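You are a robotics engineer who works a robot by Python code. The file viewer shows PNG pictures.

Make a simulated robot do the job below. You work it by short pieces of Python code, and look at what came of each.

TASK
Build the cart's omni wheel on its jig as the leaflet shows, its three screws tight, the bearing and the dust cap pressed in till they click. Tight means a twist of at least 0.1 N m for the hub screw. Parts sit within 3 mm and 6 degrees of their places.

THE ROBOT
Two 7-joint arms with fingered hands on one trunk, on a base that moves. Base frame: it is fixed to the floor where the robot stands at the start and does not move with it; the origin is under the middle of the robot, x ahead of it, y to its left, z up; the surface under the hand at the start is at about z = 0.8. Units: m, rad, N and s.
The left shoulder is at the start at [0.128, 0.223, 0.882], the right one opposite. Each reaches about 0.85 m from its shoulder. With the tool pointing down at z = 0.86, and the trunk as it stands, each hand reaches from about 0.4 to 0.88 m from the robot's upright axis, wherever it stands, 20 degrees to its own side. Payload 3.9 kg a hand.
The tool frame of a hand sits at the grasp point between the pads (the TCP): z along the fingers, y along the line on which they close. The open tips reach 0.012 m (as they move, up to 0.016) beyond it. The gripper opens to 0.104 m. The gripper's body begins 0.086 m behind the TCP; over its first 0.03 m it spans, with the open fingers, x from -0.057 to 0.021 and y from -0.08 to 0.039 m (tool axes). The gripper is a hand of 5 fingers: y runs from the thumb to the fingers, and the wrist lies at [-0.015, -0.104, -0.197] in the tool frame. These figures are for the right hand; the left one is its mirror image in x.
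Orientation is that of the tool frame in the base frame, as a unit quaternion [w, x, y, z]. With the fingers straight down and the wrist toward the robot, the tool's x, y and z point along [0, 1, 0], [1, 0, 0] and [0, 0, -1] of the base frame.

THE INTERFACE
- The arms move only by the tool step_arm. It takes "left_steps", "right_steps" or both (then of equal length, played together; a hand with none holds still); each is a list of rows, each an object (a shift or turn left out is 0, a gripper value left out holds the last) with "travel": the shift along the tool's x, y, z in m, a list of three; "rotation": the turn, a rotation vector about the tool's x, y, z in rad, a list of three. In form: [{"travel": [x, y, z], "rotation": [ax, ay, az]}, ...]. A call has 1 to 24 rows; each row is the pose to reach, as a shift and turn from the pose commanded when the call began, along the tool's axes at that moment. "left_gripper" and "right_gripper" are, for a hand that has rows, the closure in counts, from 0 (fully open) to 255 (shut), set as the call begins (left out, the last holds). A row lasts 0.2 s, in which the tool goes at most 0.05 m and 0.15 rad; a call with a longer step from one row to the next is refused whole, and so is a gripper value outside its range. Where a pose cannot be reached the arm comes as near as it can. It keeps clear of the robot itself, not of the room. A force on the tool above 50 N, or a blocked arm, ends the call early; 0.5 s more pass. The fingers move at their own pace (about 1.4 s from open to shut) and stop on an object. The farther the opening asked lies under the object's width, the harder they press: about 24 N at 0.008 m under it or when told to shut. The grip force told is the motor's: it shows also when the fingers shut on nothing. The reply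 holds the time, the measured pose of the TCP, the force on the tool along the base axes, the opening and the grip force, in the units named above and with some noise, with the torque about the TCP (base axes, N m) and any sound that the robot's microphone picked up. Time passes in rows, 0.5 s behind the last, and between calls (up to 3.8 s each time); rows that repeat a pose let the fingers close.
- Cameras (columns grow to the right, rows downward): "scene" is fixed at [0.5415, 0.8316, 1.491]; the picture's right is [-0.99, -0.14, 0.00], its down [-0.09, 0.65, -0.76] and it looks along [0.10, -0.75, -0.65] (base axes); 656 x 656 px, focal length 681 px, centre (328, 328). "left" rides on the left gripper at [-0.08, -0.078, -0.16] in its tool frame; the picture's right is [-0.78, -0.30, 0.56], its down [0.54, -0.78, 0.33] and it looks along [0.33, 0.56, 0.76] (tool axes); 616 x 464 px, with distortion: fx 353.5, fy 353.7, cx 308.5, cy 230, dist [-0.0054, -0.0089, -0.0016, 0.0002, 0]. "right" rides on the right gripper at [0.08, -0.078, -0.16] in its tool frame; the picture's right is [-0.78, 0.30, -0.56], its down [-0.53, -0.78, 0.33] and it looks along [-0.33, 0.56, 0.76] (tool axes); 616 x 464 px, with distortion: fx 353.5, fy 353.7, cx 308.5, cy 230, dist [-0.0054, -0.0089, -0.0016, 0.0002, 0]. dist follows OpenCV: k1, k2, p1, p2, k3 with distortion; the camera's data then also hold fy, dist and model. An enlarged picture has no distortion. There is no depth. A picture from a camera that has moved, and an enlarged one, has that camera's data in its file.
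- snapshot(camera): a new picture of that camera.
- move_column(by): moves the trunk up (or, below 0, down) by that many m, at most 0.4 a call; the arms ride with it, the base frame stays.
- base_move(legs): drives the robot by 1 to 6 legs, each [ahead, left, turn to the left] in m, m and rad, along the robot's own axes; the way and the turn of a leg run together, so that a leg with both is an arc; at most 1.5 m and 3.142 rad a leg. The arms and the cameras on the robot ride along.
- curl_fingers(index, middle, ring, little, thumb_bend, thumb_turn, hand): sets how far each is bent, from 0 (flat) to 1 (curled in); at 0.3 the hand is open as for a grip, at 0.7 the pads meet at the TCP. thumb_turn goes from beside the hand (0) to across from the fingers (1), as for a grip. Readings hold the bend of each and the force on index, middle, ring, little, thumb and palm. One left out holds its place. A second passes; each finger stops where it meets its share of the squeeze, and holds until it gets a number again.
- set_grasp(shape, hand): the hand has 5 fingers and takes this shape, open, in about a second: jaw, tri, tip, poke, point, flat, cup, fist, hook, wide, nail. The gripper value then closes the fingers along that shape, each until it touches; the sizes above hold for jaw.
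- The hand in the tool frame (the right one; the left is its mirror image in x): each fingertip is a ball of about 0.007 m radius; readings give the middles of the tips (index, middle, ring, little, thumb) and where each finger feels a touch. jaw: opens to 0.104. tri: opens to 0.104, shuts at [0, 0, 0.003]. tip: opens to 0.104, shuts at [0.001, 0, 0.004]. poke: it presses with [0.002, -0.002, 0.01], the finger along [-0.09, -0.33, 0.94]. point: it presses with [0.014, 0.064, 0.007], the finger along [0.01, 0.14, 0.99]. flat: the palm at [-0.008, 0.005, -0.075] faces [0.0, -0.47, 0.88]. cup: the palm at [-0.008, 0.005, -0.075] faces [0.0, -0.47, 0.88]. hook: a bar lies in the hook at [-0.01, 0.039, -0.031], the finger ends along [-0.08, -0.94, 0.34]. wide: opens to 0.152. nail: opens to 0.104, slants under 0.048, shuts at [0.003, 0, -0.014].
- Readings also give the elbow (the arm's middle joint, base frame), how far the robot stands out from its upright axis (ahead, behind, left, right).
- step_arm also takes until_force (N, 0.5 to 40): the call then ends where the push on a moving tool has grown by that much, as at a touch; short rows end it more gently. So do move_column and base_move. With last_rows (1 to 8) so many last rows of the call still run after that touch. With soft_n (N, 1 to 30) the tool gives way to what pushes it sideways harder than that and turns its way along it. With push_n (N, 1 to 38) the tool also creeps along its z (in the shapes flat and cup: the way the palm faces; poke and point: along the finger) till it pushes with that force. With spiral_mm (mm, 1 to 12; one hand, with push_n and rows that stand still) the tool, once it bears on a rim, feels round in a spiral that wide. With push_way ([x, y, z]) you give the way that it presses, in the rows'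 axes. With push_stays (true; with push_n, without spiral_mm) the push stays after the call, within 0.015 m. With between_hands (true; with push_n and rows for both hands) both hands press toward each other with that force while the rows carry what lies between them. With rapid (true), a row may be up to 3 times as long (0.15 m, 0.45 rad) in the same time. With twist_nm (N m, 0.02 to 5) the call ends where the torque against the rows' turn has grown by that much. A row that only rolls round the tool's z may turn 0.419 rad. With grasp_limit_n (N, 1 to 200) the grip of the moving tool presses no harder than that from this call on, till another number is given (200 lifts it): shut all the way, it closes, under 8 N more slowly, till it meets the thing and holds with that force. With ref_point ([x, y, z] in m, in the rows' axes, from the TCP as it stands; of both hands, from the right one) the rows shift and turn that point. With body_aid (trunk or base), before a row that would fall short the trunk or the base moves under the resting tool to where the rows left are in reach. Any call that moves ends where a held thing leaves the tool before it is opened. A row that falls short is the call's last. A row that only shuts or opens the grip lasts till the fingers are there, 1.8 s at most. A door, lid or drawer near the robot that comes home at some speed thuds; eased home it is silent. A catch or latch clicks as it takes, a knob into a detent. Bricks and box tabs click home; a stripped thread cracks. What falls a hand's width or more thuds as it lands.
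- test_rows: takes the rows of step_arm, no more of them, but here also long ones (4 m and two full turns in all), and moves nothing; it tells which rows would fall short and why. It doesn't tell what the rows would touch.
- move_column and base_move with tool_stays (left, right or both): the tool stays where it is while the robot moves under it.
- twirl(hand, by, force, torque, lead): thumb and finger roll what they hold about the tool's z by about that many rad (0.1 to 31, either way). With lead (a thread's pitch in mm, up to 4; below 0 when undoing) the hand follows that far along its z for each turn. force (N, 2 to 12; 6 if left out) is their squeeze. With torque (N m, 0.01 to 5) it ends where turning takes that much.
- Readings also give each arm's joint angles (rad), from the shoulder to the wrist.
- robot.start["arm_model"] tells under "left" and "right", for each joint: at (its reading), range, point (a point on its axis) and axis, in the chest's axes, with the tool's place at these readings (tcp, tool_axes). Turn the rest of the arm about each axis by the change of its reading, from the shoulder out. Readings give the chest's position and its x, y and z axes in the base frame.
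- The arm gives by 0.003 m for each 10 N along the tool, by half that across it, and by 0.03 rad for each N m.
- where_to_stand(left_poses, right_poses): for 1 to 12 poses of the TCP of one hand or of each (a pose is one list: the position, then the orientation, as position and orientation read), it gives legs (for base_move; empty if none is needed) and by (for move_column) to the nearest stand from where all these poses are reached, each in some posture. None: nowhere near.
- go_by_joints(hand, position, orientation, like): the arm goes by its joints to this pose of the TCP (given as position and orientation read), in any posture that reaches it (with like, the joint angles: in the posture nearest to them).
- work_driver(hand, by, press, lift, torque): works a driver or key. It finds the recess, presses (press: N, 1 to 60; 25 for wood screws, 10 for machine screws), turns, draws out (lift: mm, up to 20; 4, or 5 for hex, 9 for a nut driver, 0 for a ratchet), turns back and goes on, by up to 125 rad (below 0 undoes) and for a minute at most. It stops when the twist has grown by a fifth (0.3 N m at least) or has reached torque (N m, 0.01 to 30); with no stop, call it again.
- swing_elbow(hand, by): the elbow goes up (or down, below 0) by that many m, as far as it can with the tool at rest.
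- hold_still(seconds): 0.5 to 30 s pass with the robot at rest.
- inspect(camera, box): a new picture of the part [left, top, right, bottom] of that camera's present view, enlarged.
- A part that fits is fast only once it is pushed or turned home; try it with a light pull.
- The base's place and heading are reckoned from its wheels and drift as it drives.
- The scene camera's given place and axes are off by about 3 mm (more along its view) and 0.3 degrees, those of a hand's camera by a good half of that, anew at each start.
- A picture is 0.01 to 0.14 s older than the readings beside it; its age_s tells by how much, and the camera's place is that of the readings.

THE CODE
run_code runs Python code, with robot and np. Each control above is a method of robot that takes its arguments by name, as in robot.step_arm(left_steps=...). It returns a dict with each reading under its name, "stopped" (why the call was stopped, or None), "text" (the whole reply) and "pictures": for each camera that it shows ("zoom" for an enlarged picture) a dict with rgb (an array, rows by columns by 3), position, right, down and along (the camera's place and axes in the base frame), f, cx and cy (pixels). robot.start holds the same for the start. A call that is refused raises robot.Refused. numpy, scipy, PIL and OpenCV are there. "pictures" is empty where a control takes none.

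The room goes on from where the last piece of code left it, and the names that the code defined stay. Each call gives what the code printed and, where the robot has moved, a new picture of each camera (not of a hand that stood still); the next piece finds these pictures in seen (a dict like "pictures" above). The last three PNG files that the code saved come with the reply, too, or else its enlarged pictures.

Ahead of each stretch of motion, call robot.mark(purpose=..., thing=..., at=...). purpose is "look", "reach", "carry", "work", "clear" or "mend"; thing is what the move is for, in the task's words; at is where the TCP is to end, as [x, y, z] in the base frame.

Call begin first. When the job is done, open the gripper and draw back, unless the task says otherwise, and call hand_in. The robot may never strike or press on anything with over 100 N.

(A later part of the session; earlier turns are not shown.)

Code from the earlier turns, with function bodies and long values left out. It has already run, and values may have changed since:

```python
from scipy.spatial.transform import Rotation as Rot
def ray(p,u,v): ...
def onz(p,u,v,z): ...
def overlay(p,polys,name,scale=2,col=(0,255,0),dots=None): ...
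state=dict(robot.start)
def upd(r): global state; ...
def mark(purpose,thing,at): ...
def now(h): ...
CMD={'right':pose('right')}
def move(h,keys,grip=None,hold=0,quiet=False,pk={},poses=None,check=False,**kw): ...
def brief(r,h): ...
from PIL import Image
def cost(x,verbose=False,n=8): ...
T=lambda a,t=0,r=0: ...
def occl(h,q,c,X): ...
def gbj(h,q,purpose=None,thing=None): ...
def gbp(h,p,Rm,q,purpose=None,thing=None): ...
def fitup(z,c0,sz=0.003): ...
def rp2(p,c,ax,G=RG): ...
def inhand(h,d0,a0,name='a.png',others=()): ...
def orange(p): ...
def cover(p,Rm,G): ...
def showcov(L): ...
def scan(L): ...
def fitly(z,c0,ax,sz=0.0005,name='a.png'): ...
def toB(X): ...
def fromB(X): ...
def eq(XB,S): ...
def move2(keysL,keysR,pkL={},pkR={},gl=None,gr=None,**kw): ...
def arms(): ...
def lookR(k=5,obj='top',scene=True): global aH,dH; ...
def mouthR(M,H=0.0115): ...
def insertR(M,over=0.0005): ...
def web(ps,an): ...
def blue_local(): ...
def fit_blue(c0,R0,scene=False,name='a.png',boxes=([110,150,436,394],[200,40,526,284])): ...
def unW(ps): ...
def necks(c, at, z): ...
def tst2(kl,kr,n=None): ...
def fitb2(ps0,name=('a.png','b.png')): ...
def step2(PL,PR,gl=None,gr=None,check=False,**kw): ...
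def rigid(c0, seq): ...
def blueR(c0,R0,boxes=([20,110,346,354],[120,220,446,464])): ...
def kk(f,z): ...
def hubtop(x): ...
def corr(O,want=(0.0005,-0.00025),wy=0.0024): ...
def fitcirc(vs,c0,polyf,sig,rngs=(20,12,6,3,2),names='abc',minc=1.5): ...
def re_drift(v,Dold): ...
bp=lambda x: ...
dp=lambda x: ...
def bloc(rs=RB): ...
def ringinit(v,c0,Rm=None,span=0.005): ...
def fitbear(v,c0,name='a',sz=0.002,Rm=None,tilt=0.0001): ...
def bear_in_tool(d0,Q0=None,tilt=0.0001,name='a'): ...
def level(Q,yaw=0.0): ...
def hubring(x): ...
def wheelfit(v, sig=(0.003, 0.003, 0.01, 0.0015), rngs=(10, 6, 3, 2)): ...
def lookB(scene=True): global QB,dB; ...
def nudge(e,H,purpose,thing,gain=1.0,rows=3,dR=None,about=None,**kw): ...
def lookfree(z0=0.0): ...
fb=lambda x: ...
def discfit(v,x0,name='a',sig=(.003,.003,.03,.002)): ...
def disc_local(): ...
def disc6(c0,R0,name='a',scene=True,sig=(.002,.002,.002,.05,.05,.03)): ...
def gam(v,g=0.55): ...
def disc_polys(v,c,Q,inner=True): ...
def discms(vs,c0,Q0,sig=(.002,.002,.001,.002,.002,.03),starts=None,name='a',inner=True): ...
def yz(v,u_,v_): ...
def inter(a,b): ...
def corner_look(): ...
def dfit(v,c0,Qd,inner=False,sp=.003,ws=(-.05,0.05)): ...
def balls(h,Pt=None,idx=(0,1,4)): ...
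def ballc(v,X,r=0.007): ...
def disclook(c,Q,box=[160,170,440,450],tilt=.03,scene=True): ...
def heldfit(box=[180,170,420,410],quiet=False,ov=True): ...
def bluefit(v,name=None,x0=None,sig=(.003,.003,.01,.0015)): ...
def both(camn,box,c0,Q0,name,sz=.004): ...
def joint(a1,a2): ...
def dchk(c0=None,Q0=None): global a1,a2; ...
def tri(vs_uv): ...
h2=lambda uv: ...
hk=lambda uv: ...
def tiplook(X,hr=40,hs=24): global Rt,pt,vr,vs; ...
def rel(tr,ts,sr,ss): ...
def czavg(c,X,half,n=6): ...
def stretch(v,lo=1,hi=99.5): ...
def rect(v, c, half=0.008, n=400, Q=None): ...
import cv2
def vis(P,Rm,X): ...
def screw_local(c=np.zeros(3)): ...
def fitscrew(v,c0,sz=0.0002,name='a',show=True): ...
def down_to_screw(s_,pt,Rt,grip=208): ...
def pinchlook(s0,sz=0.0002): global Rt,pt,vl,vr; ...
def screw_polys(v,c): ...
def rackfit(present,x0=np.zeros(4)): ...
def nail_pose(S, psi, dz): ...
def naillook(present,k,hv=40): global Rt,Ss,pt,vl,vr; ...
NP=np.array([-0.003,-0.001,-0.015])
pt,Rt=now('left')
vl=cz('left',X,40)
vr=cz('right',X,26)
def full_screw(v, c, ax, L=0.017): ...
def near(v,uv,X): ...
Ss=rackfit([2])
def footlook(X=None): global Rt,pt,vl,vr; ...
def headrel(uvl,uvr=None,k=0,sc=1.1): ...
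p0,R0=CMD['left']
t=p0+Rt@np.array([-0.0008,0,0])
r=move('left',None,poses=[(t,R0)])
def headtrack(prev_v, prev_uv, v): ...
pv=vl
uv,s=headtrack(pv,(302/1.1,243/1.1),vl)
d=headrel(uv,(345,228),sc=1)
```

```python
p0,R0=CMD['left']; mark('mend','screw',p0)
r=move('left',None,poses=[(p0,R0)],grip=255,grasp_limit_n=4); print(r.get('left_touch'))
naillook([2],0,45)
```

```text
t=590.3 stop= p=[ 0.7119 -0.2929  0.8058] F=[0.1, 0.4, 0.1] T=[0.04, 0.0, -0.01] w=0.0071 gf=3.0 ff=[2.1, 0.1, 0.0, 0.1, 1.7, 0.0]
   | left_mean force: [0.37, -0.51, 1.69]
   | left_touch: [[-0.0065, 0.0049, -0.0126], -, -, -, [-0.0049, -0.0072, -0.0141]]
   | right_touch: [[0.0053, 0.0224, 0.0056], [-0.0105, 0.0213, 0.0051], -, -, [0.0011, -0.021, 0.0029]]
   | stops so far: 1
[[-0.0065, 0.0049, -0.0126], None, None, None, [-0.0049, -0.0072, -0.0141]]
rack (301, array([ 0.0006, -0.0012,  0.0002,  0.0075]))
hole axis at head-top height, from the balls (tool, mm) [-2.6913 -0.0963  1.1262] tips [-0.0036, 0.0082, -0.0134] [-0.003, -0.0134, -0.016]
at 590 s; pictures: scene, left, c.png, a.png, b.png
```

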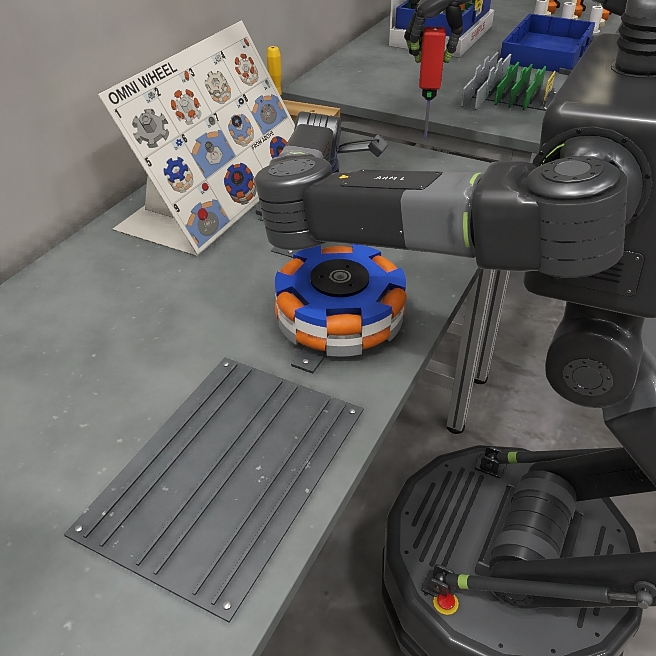

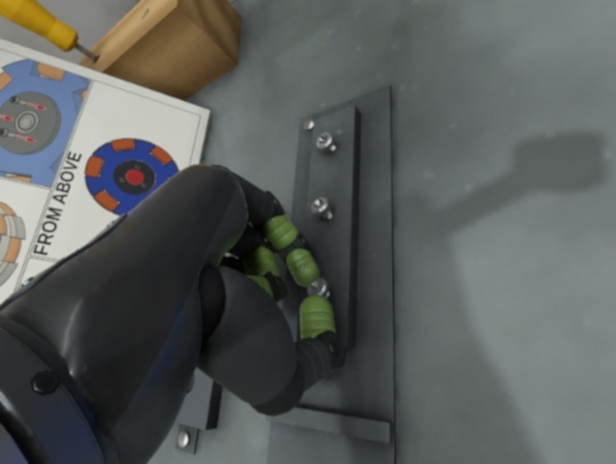

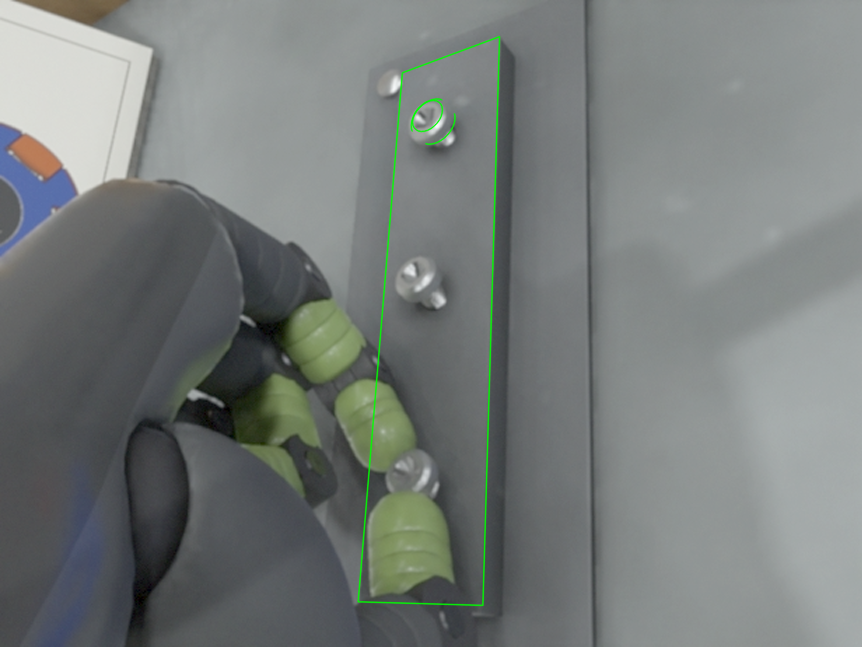

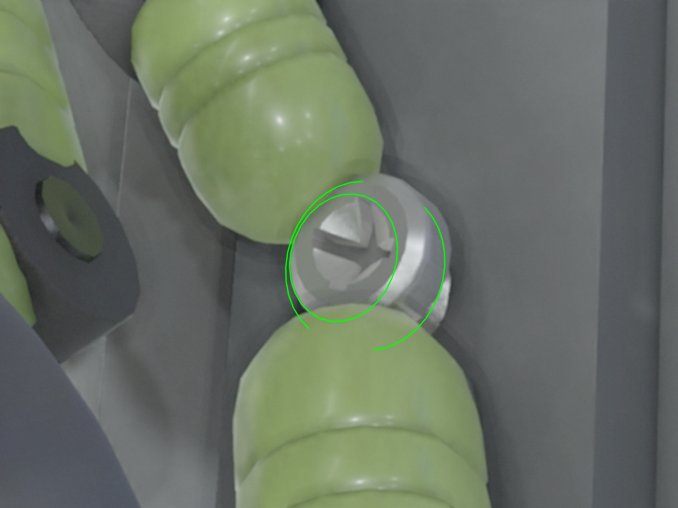

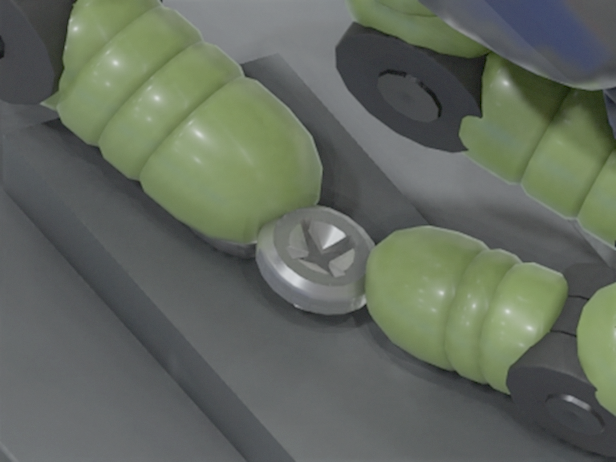

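```python
p0,R0=CMD['left']; t=p0+Rt@np.array([-0.0025,0.0003,0]); mark('mend','screw',t)
r=move('left',None,poses=[(p0,R0),(p0,R0),(p0,R0),((p0+t)/2,R0),(t,R0)],grip=212); print(r.get('left_touch'))
naillook([2],0,45)
def headfit(k=0):
    s_,sc_=fitscrew(vl,Ss[k],show=True); d=(Rt.T@(s_-pt)-NP)*1e3; print('score',sc_,'head from balls',d,'lean',Rt.T@(s_-Ss[k])*1e3); return d*1e-3
d=headfit()
```

```text
t=592.3 stop= p=[ 0.7108 -0.2933  0.8042] F=[0.5, -0.7, 1.9] T=[0.0, 0.0, -0.01] w=0.0171 gf=0.0 ff=[1.5, 0.0, 0.1, 0.0, 1.0, 0.1]
   | left_touch: [[-0.0064, 0.0171, -0.0089], -, -, -, [-0.0035, -0.0156, -0.0083]]
   | right_touch: [[0.0064, 0.0219, 0.0046], [-0.0106, 0.0218, 0.0047], -, -, [0.0018, -0.0204, 0.0031]]
   | stops so far: 1
[[-0.0064, 0.0171, -0.0089], None, None, None, [-0.0035, -0.0156, -0.0083]]
rack (301, array([-0.0003, -0.0016,  0.0005,  0.0046]))
hole axis at head-top height, from the balls (tool, mm) [-0.8111 -1.7099 -0.2155] tips [-0.0042, 0.0142, -0.0155] [-0.0034, -0.0172, -0.0141]
score 31 head from balls [-0.5565 -1.8224 -0.1825] lean [ 0.2545 -0.1124  0.033 ]
at 592 s; pictures: scene, left, c.png, b.png, a.png
```

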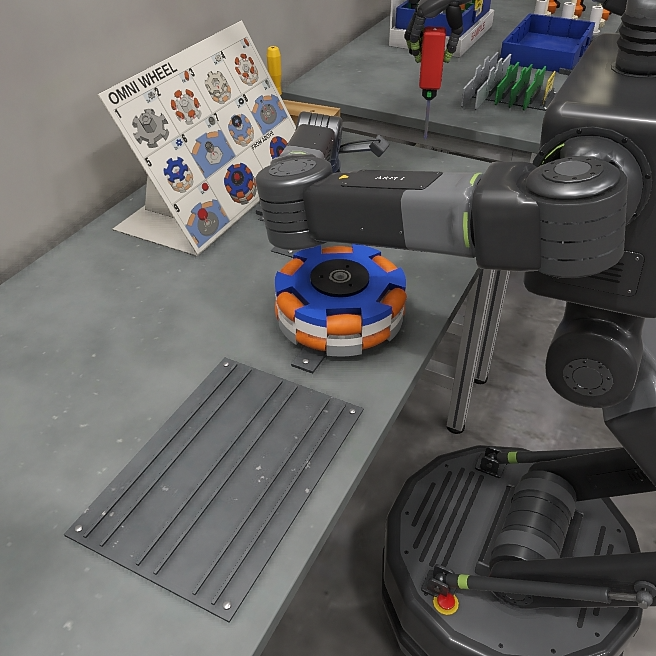

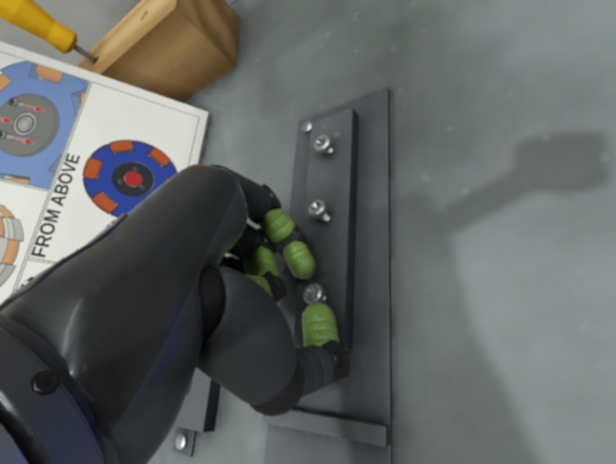

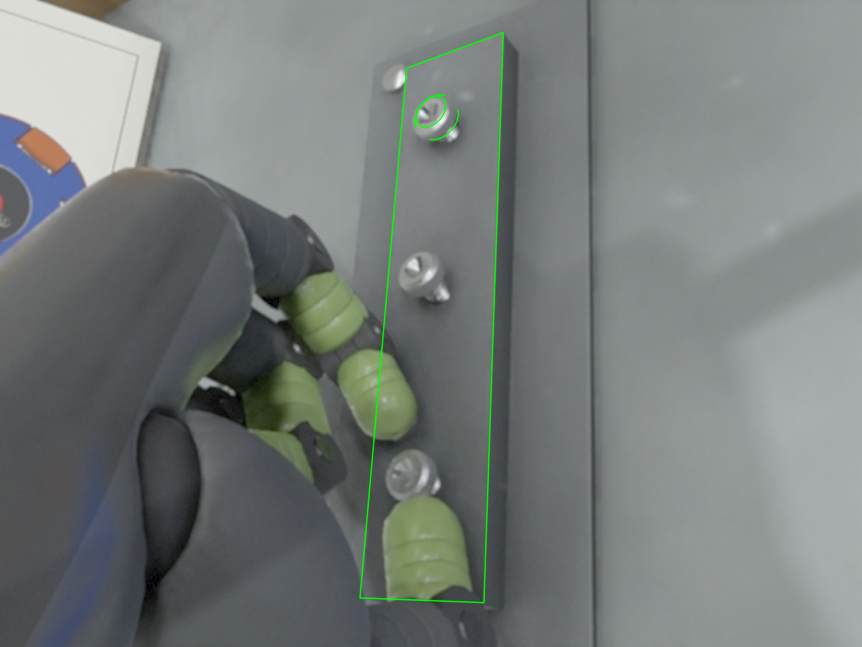

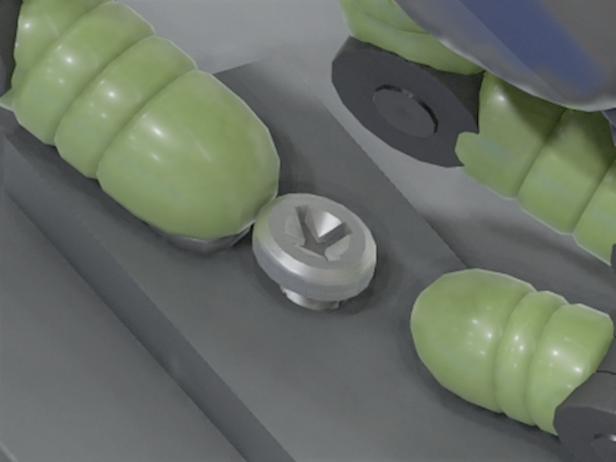

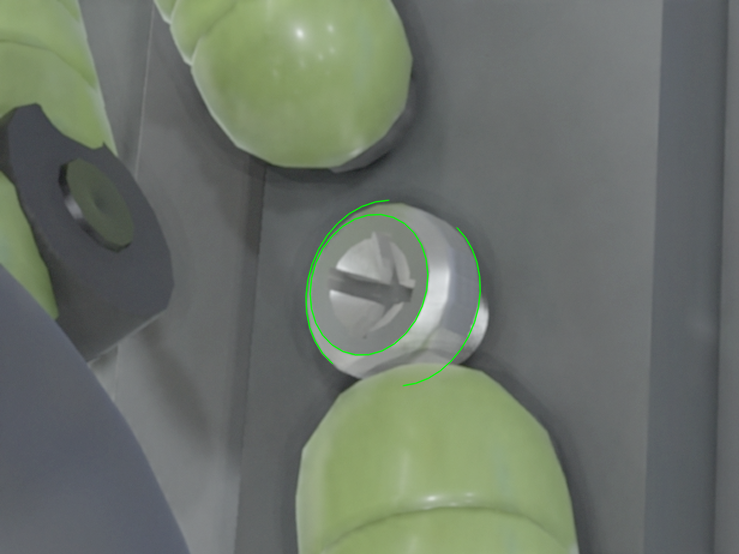

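```python
p0,R0=CMD['left']; mark('reach','screw',p0)
r=move('left',None,poses=[(p0,R0)],grip=255,grasp_limit_n=4); print(r.get('left_touch'))
naillook([2],0,45)
```

```text
t=593.0 stop= p=[ 0.7094 -0.2963  0.8057] F=[1.0, -1.1, 3.0] T=[-0.03, -0.01, 0.01] w=0.009 gf=3.9 ff=[3.6, 0.0, 0.0, 0.0, 0.6, 0.1]
   | left_mean force: [0.47, -0.55, 3.2]
   | left_touch: [[-0.006, 0.0099, -0.0076], -, -, -, [-0.0028, -0.0089, -0.0141]]
   | right_touch: [[0.0055, 0.0219, 0.0041], [-0.0114, 0.0212, 0.0043], -, -, [0.0015, -0.0212, 0.0032]]
   | stops so far: 1
[[-0.006, 0.0099, -0.0076], None, None, None, [-0.0028, -0.0089, -0.0141]]
rack (295, array([-0.    , -0.0002,  0.0014,  0.0056]))
hole axis at head-top height, from the balls (tool, mm) [-0.0239 -3.1915  0.2437] tips [-0.0042, 0.0089, -0.0137] [-0.002, -0.014, -0.0148]
at 593 s; pictures: scene, left, c.png, a.png, b.png
```

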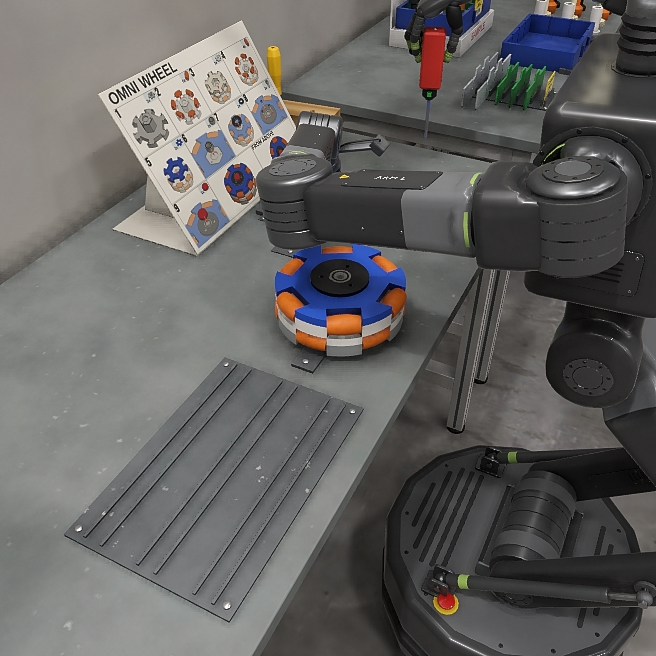

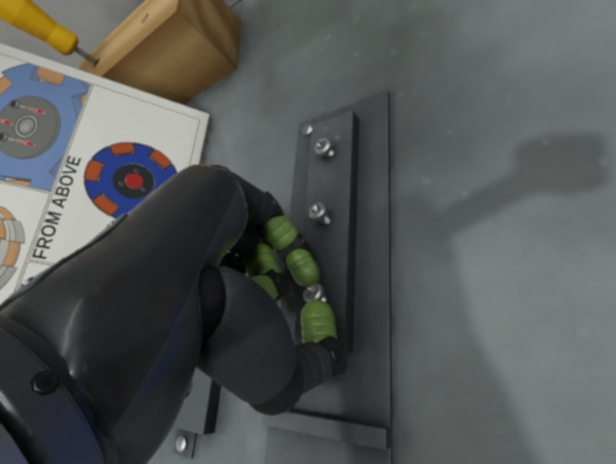

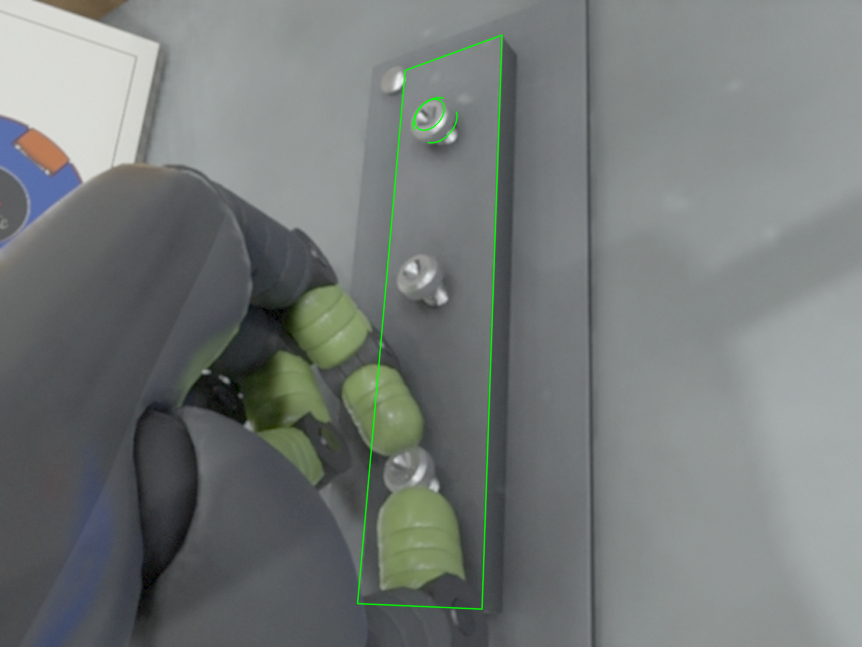

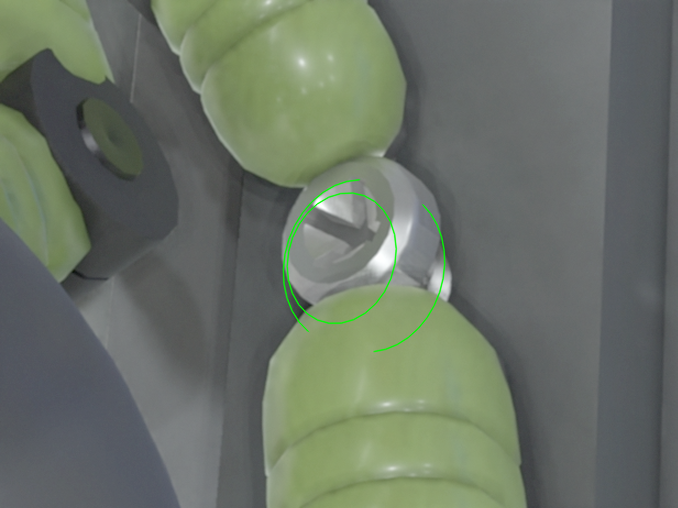

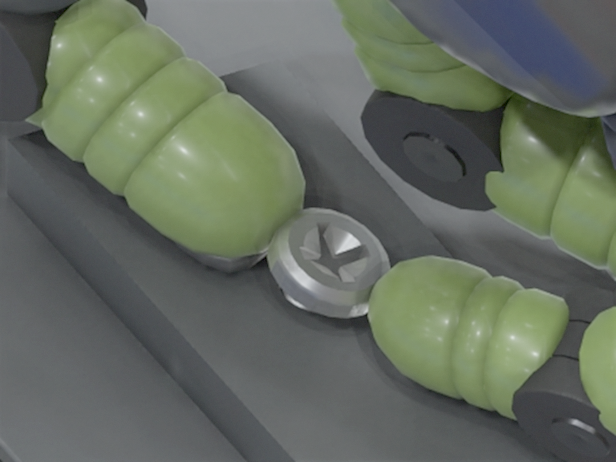

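```python
p0,R0=CMD['left']; t=p0+Rt@np.array([0,-0.0016,0]); mark('reach','screw',t)
r=move('left',None,poses=[((p0+t)/2,R0),(t,R0)]); print(r.get('left_touch'))
naillook([2],0,45)
```

```text
t=593.7 stop= p=[ 0.7079 -0.292   0.8044] F=[0.0, -1.0, 1.4] T=[0.02, 0.04, -0.03] w=0.0079 gf=3.8 ff=[3.6, 0.0, 0.0, 0.0, 2.4, 0.1]
   | left_touch: [[-0.0034, 0.0055, -0.0134], -, -, -, [-0.0028, -0.0078, -0.0139]]
   | right_touch: [[0.0057, 0.0222, 0.0043], [-0.0111, 0.021, 0.0051], -, -, [0.001, -0.0212, 0.0023]]
   | stops so far: 1
[[-0.0034, 0.0055, -0.0134], None, None, None, [-0.0028, -0.0078, -0.0139]]
rack (287, array([-0.0017, -0.0002,  0.0001,  0.0055]))
hole axis at head-top height, from the balls (tool, mm) [0.0986 0.4054 0.2536] tips [-0.0038, 0.0087, -0.0147] [-0.002, -0.0127, -0.0166]
at 594 s; pictures: scene, c.png, a.png, b.png
```

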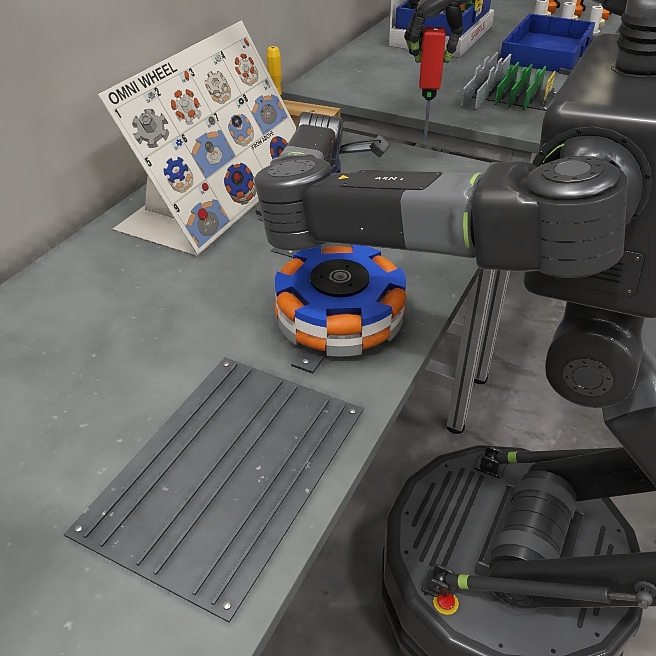

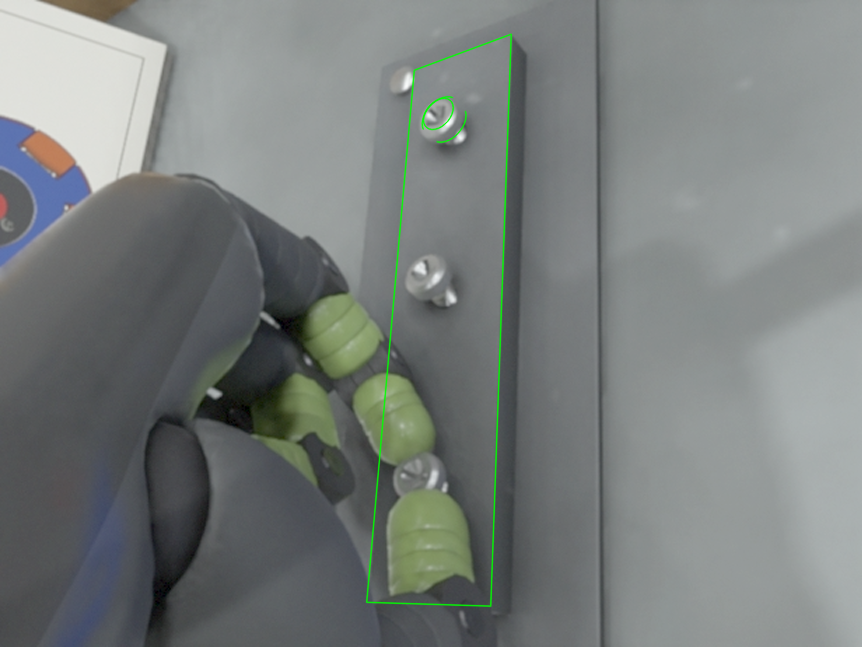

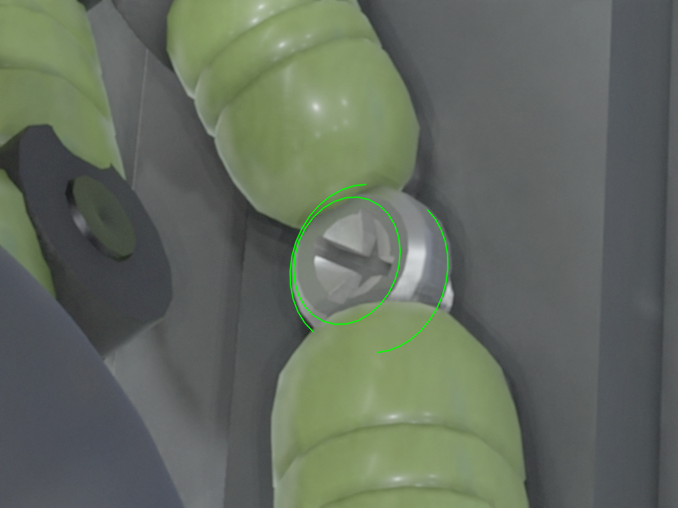

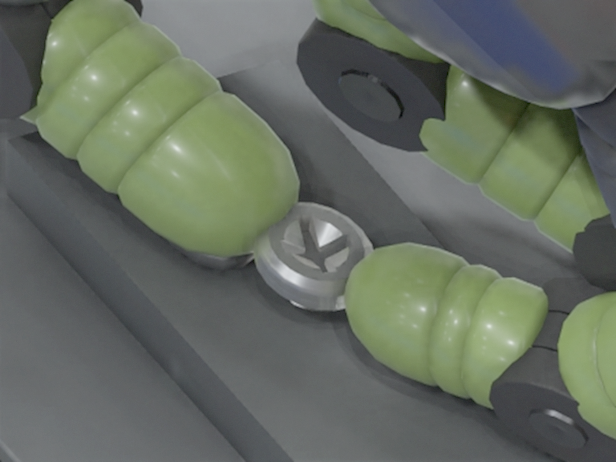

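```python
p0,R0=CMD['left']; mark('carry','screw',p0+[0,0,0.013])
r=move('left',None,poses=[(p0+[0,0,z],R0) for z in (0.002,0.0045,0.0075,0.0105,0.013)]); print(r.get('left_touch'),state['left_fingertips'][0],state['left_fingertips'][4])
footlook()
```

```text
t=595.2 stop= p=[ 0.7079 -0.2923  0.8171] F=[-1.0, 0.4, 1.0] T=[0.02, 0.01, 0.02] w=0.005 gf=4.1 ff=[2.7, 0.0, 0.1, 0.0, 2.8, 0.0]
   | left_touch: [[-0.0049, 0.0033, -0.011], -, -, -, [-0.0045, -0.0074, -0.0093]]
   | right_touch: [[0.0056, 0.0222, 0.0037], [-0.0118, 0.021, 0.0057], -, -, [0.001, -0.0211, 0.0031]]
   | stops so far: 1
[[-0.0049, 0.0033, -0.011], None, None, None, [-0.0045, -0.0074, -0.0093]] [-0.0036, 0.0076, -0.014] [-0.0031, -0.0115, -0.0157]
at 595 s; pictures: scene, left, a.png, b.png
```

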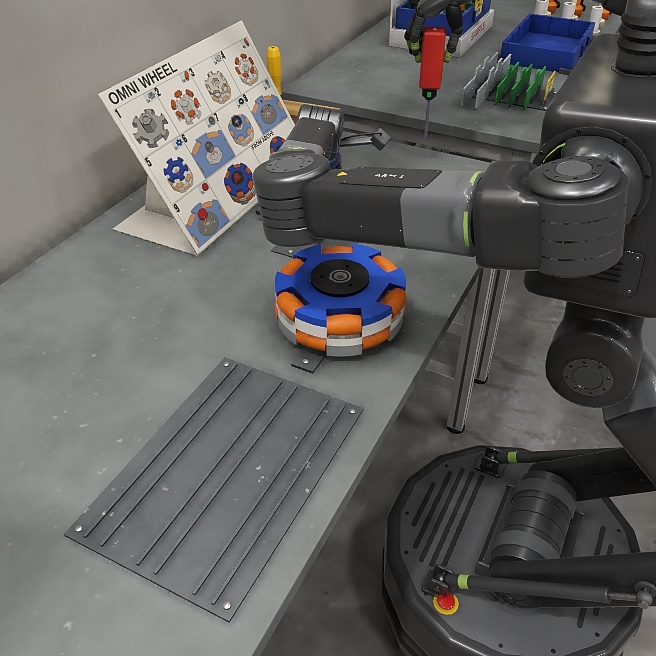

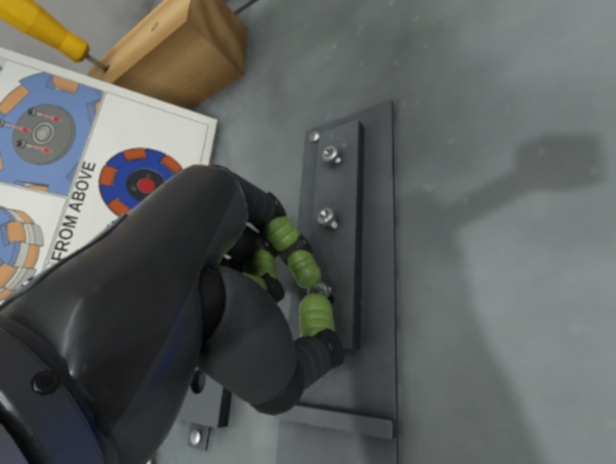

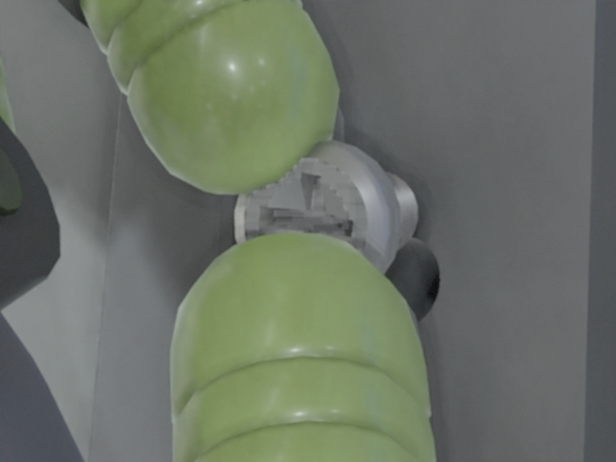

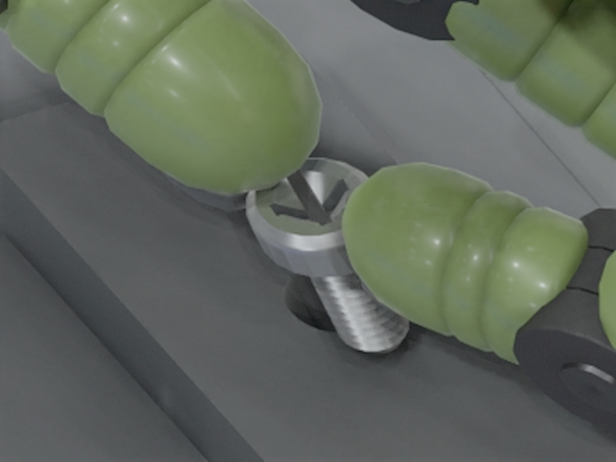

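```python
print(r['text'].split('left_finger forces')[1][:60])
Hh,e_=tri([(vl,(298,220)),(vr,(309,203))]); Ff,e2=tri([(vl,(376,214)),(vr,(376,327))])
print('head',Rt.T@(Hh-pt),e_,'foot',Rt.T@(Ff-pt),e2,'len',np.linalg.norm(Ff-Hh))
axm=(Ff-Hh)/np.linalg.norm(Ff-Hh); print('axis tool',Rt.T@axm,np.degrees(np.arccos(-axm[2])))
Hr=near(vr,(309,203),Hh); Hl=near(vl,(298,220),Hh)
overlay(gam(vl),full_screw(vl,Hl,axm),'a.png',1.3); overlay(gam(vr),full_screw(vr,Hr,axm),'b.png',1.3)
Ss=rackfit([2]); print('hole top (tool)',Rt.T@(Ss[0]-[0,0,0.0091]-pt))
r=upd(robot.hold_still(seconds=0.5)); print(r.get('left_touch'),state['left_finger forces'])
```

```text
: [2.7, 0.0, 0.1, 0.0, 2.8, 0.0]
left_fingertips: [[-0.0036,
head [-0.0041 -0.0017 -0.0118] [0.6, 0.6] foot [-0.0018  0.0037  0.0041] [1.06, 1.06] len 0.016908532918857
axis tool [0.1357 0.3179 0.9384] 20.211181534472157
rack (282, array([-0.002 ,  0.0013,  0.0012,  0.0022]))
hole top (tool) [-0.0022 -0.0023  0.0053]
[[-0.0056, 0.003, -0.0121], None, None, None, [-0.0026, -0.0082, -0.01]] [2.2, 0.0, 0.0, 0.0, 2.7, 0.0]
at 596 s; pictures: scene, a.png, b.png, c.png
```

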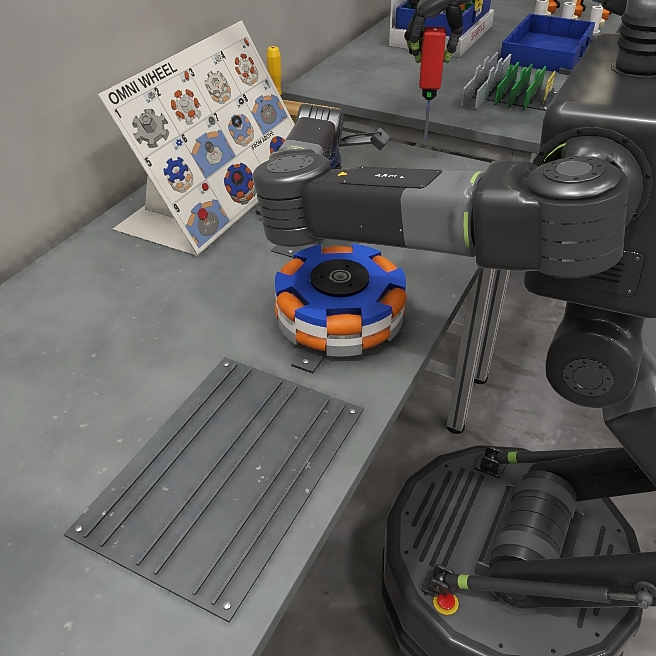

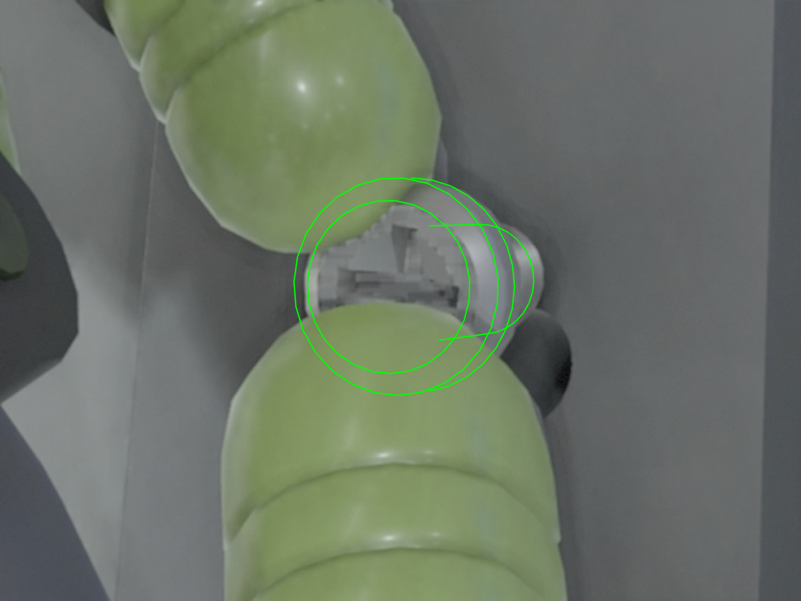

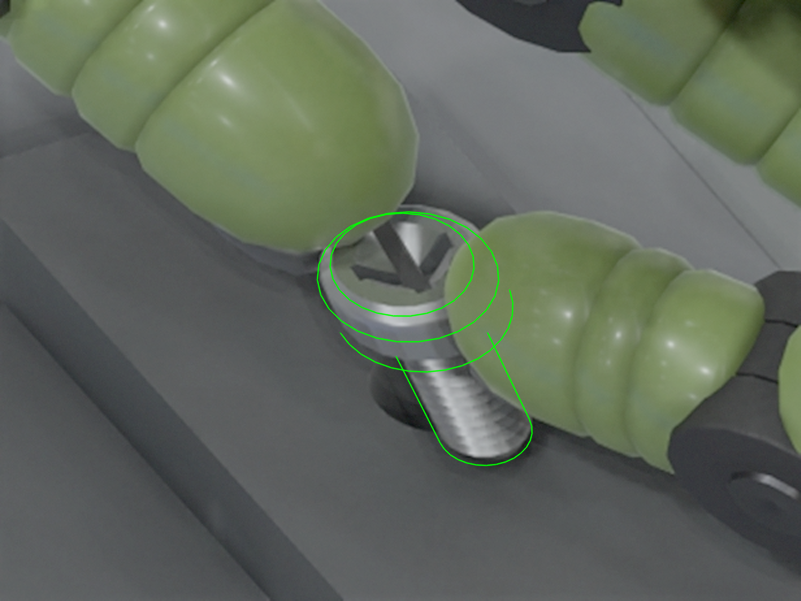

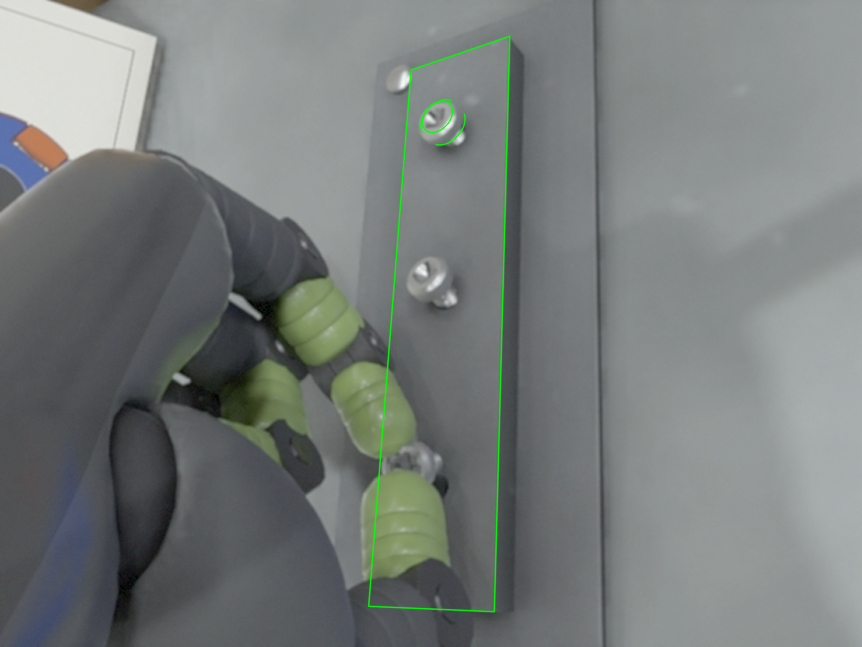

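```python
r=upd(robot.hold_still(seconds=2)); brief(r,'left')
pt,Rt=now('left'); X=pt+Rt@np.array([-0.003,0.0,-0.004])
Image.fromarray(stretch(czavg('right',X,16,5))).resize((1232,924),Image.LANCZOS).save('a.png')
```

```text
t=597.7 stop= p=[ 0.7087 -0.2927  0.8171] F=[-0.3, 0.0, 2.1] T=[-0.03, -0.01, 0.01] w=0.0046 gf=3.9 ff=[3.7, 0.0, 0.0, 0.0, 3.8, 0.0]
   | left_mean force: [0.0, 0.61, 2.27]
   | left_touch: [[-0.0051, 0.003, -0.0108], -, -, -, [-0.0044, -0.0071, -0.0096]]
   | right_touch: [[0.0059, 0.0224, 0.0041], [-0.0115, 0.0216, 0.0051], -, -, [0.0011, -0.0209, 0.0034]]
   | stops so far: 1
at 598 s; pictures: scene, a.png
```

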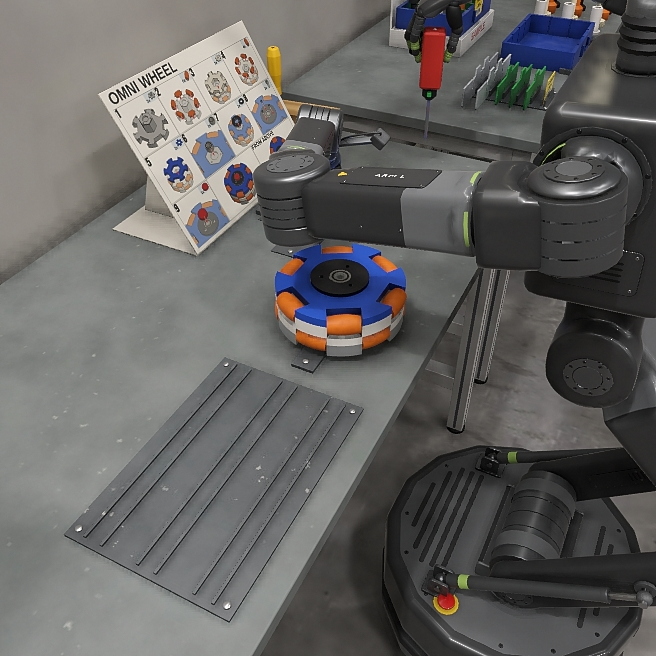

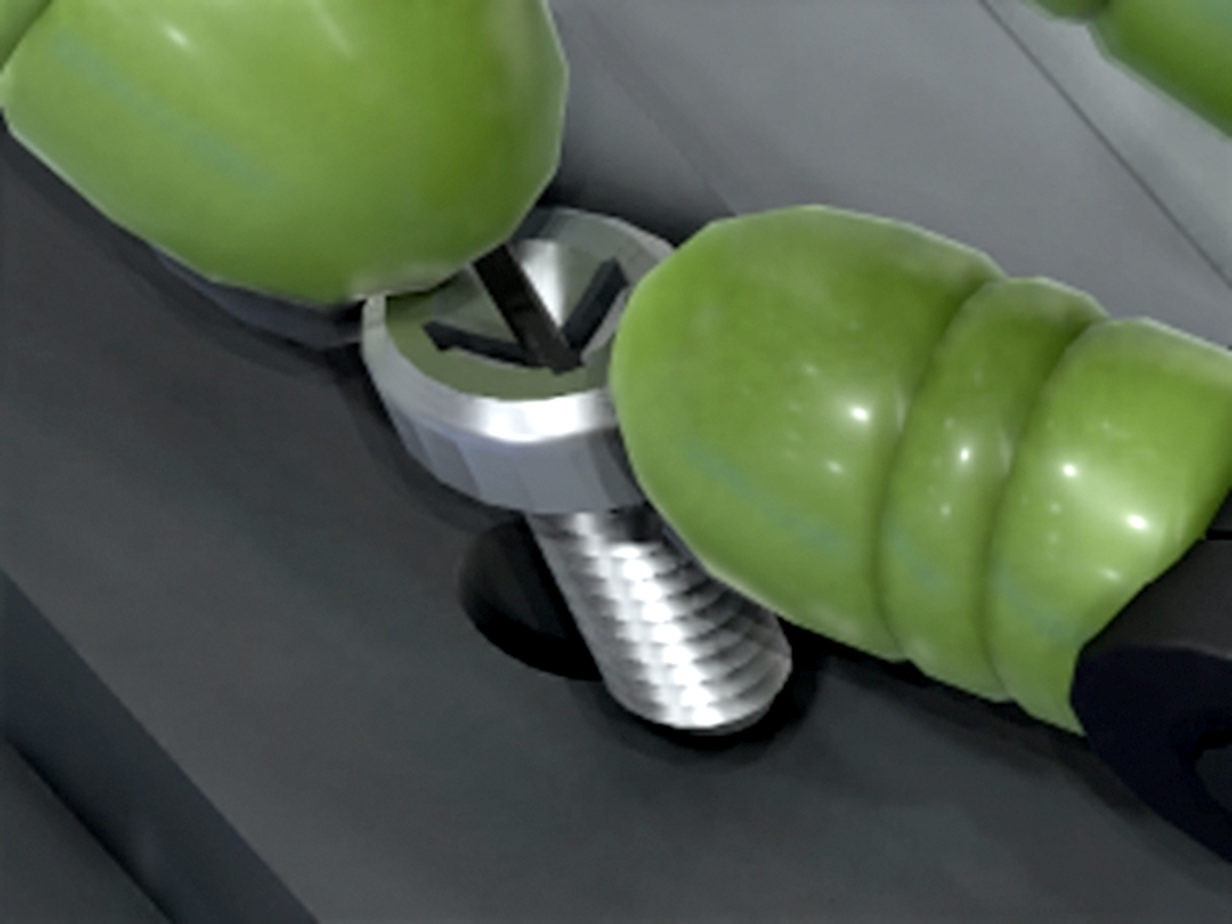

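```python
p0,R0=CMD['left']; t=p0+Rt@np.array([0.0014,0.0036,0]); mark('mend','screw',t)
r=move('left',None,poses=[(p0+(t-p0)*f,R0) for f in (0.3,0.65,1)]); print(r.get('left_touch'))
footlook()
```

```text
t=598.5 stop= p=[ 0.7097 -0.2944  0.8159] F=[0.0, 0.5, 2.6] T=[0.0, 0.02, -0.03] w=0.0041 gf=2.9 ff=[1.9, 0.0, 0.0, 0.0, 3.2, 0.0]
   | left_touch: [[-0.0052, 0.0033, -0.0084], -, -, -, [-0.0053, -0.0064, -0.0099]]
   | right_touch: [[0.0055, 0.022, 0.0044], [-0.0108, 0.0204, 0.005], -, -, [0.0009, -0.0205, 0.0034]]
   | stops so far: 1
[[-0.0052, 0.0033, -0.0084], None, None, None, [-0.0053, -0.0064, -0.0099]]
at 598 s; pictures: scene, a.png, b.png
```

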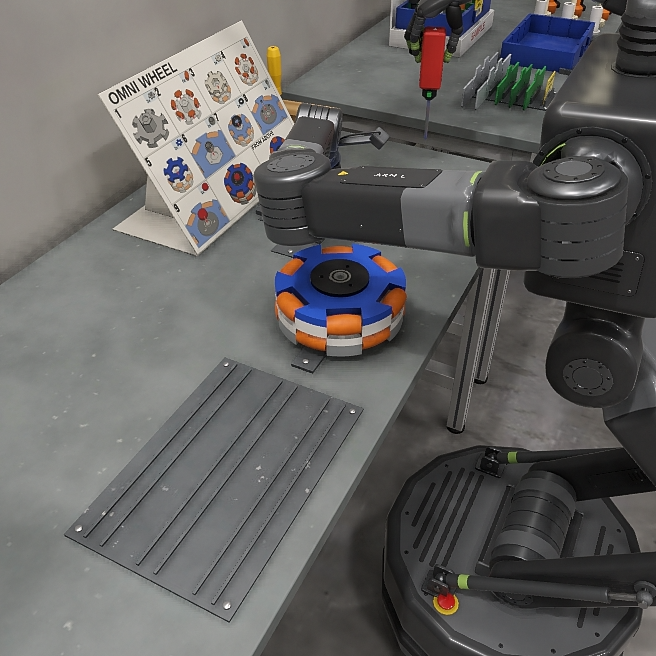

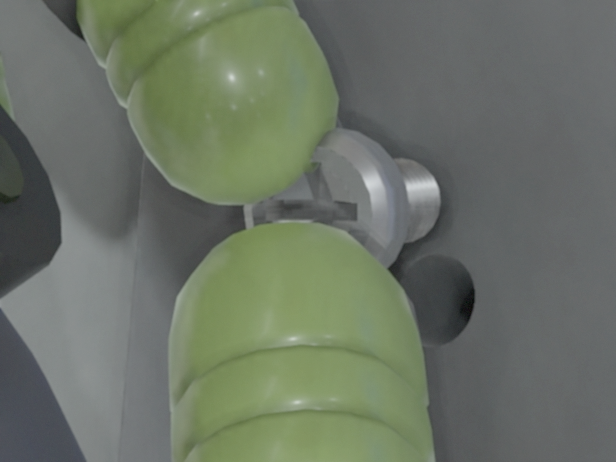

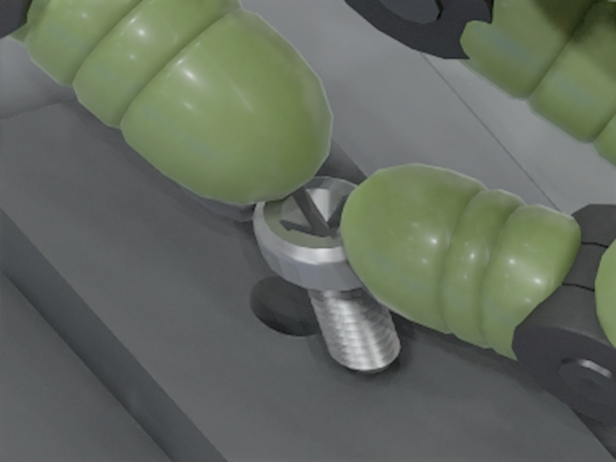

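```python
def attitude(hl,hr,fl,fr,L=0.017):
    global Hh,axm,Hl,Hr,Ff
    Hh,e_=tri([(vl,hl),(vr,hr)]); Ff,e2=tri([(vl,fl),(vr,fr)]); axm=(Ff-Hh)/np.linalg.norm(Ff-Hh)
    print('head',Rt.T@(Hh-pt),e_,'foot',Rt.T@(Ff-pt),e2,'len',np.linalg.norm(Ff-Hh),'axis tool',Rt.T@axm,np.degrees(np.arccos(-axm[2])))
    Hr=near(vr,hr,Hh); Hl=near(vl,hl,Hh)
    overlay(gam(vl),full_screw(vl,Hl,axm),'a.png',1.3); overlay(gam(vr),full_screw(vr,Hr,axm),'b.png',1.3)
attitude((308,203),(313,213),(400,202),(365,347)); print(state['left_fingertips'])
```

```text
head [-0.0053 -0.0011 -0.0121] [0.6, 0.6] foot [-0.0038  0.0038  0.0049] [0.75, 0.75] len 0.017774533085753625 axis tool [0.0845 0.2778 0.9569] 16.93525925281952
[[-0.0039, 0.0069, -0.014], [0.0079, -0.0033, -0.0549], [0.0243, -0.0062, -0.0626], [0.0356, -0.0072, -0.0669], [-0.0037, -0.0121, -0.0153]]
at 598 s; pictures: a.png, b.png
```

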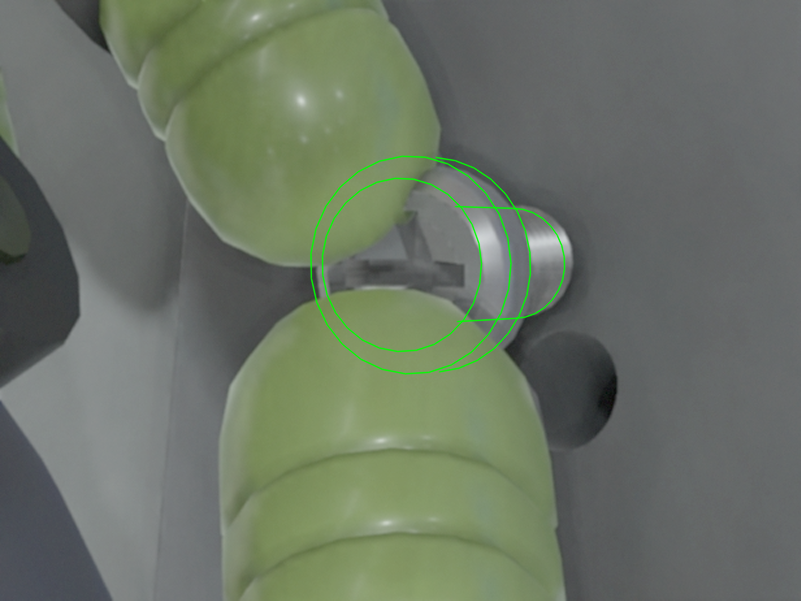

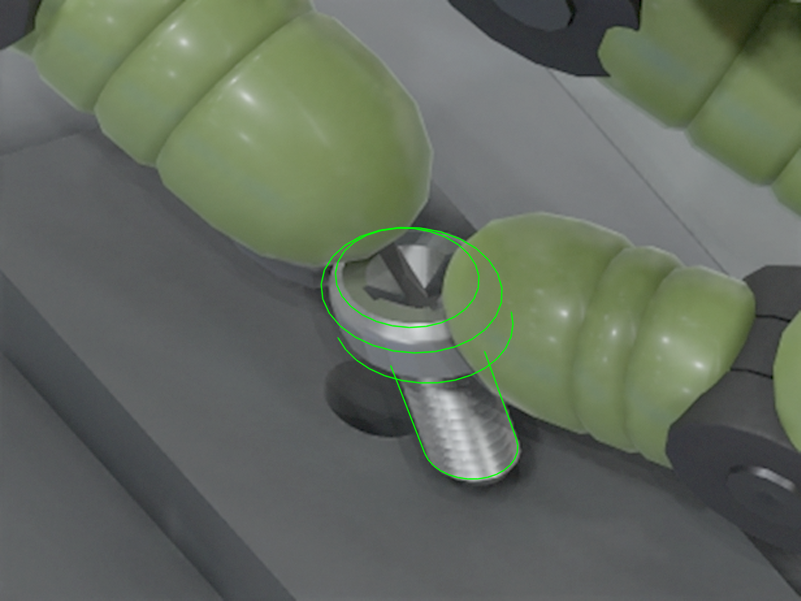

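```python
p0,R0=CMD['left']; rv=np.cross(axm,[0,0,-1.]); rv=rv/np.linalg.norm(rv)*np.radians(15)
piv=Rt.T@(Ff-pt)+np.array([-0.0004,-0.0012,0.0004])
ps=[]
for f in np.linspace(0,1,11)[1:]:
    R1=Rot.from_rotvec(rv*f).as_matrix()@R0; ps.append((p0+R0@piv-R1@piv,R1))
mark('mend','screw',ps[-1][0])
r=move('left',None,poses=ps,push_n=2.3,push_way=[0,0,1],check=True); print(r.get('left_touch'))
footlook(); arms()
```

```text
t=601.0 stop= p=[ 0.7112 -0.296   0.8172] F=[0.2, 0.0, 2.5] T=[0.0, 0.0, -0.05] w=0.004 gf=2.5 ff=[1.9, 0.1, 0.0, 0.1, 3.9, 0.0]
   | left_touch: [[-0.0062, 0.0025, -0.008], -, -, -, [-0.0051, -0.0067, -0.0098]]
   | right_touch: [[0.0063, 0.0217, 0.0038], [-0.0114, 0.0208, 0.0057], -, -, [0.0006, -0.0213, 0.0033]]
   | stops so far: 1
[[-0.0062, 0.0025, -0.008], None, None, None, [-0.0051, -0.0067, -0.0098]]
left q [1.475, -0.15, -1.59, 0.904, 1.531, -1.072, -0.058] elbow B [ 0.49  -0.027  1.067] tcp B [ 0.65  -0.347  0.817]
right q [2.112, 1.59, -1.688, 1.932, 1.681, -1.244, 0.016] elbow B [ 0.189 -0.735  1.126] tcp B [ 0.559 -0.604  1.029]
at 601 s; pictures: scene, left, a.png, b.png
```

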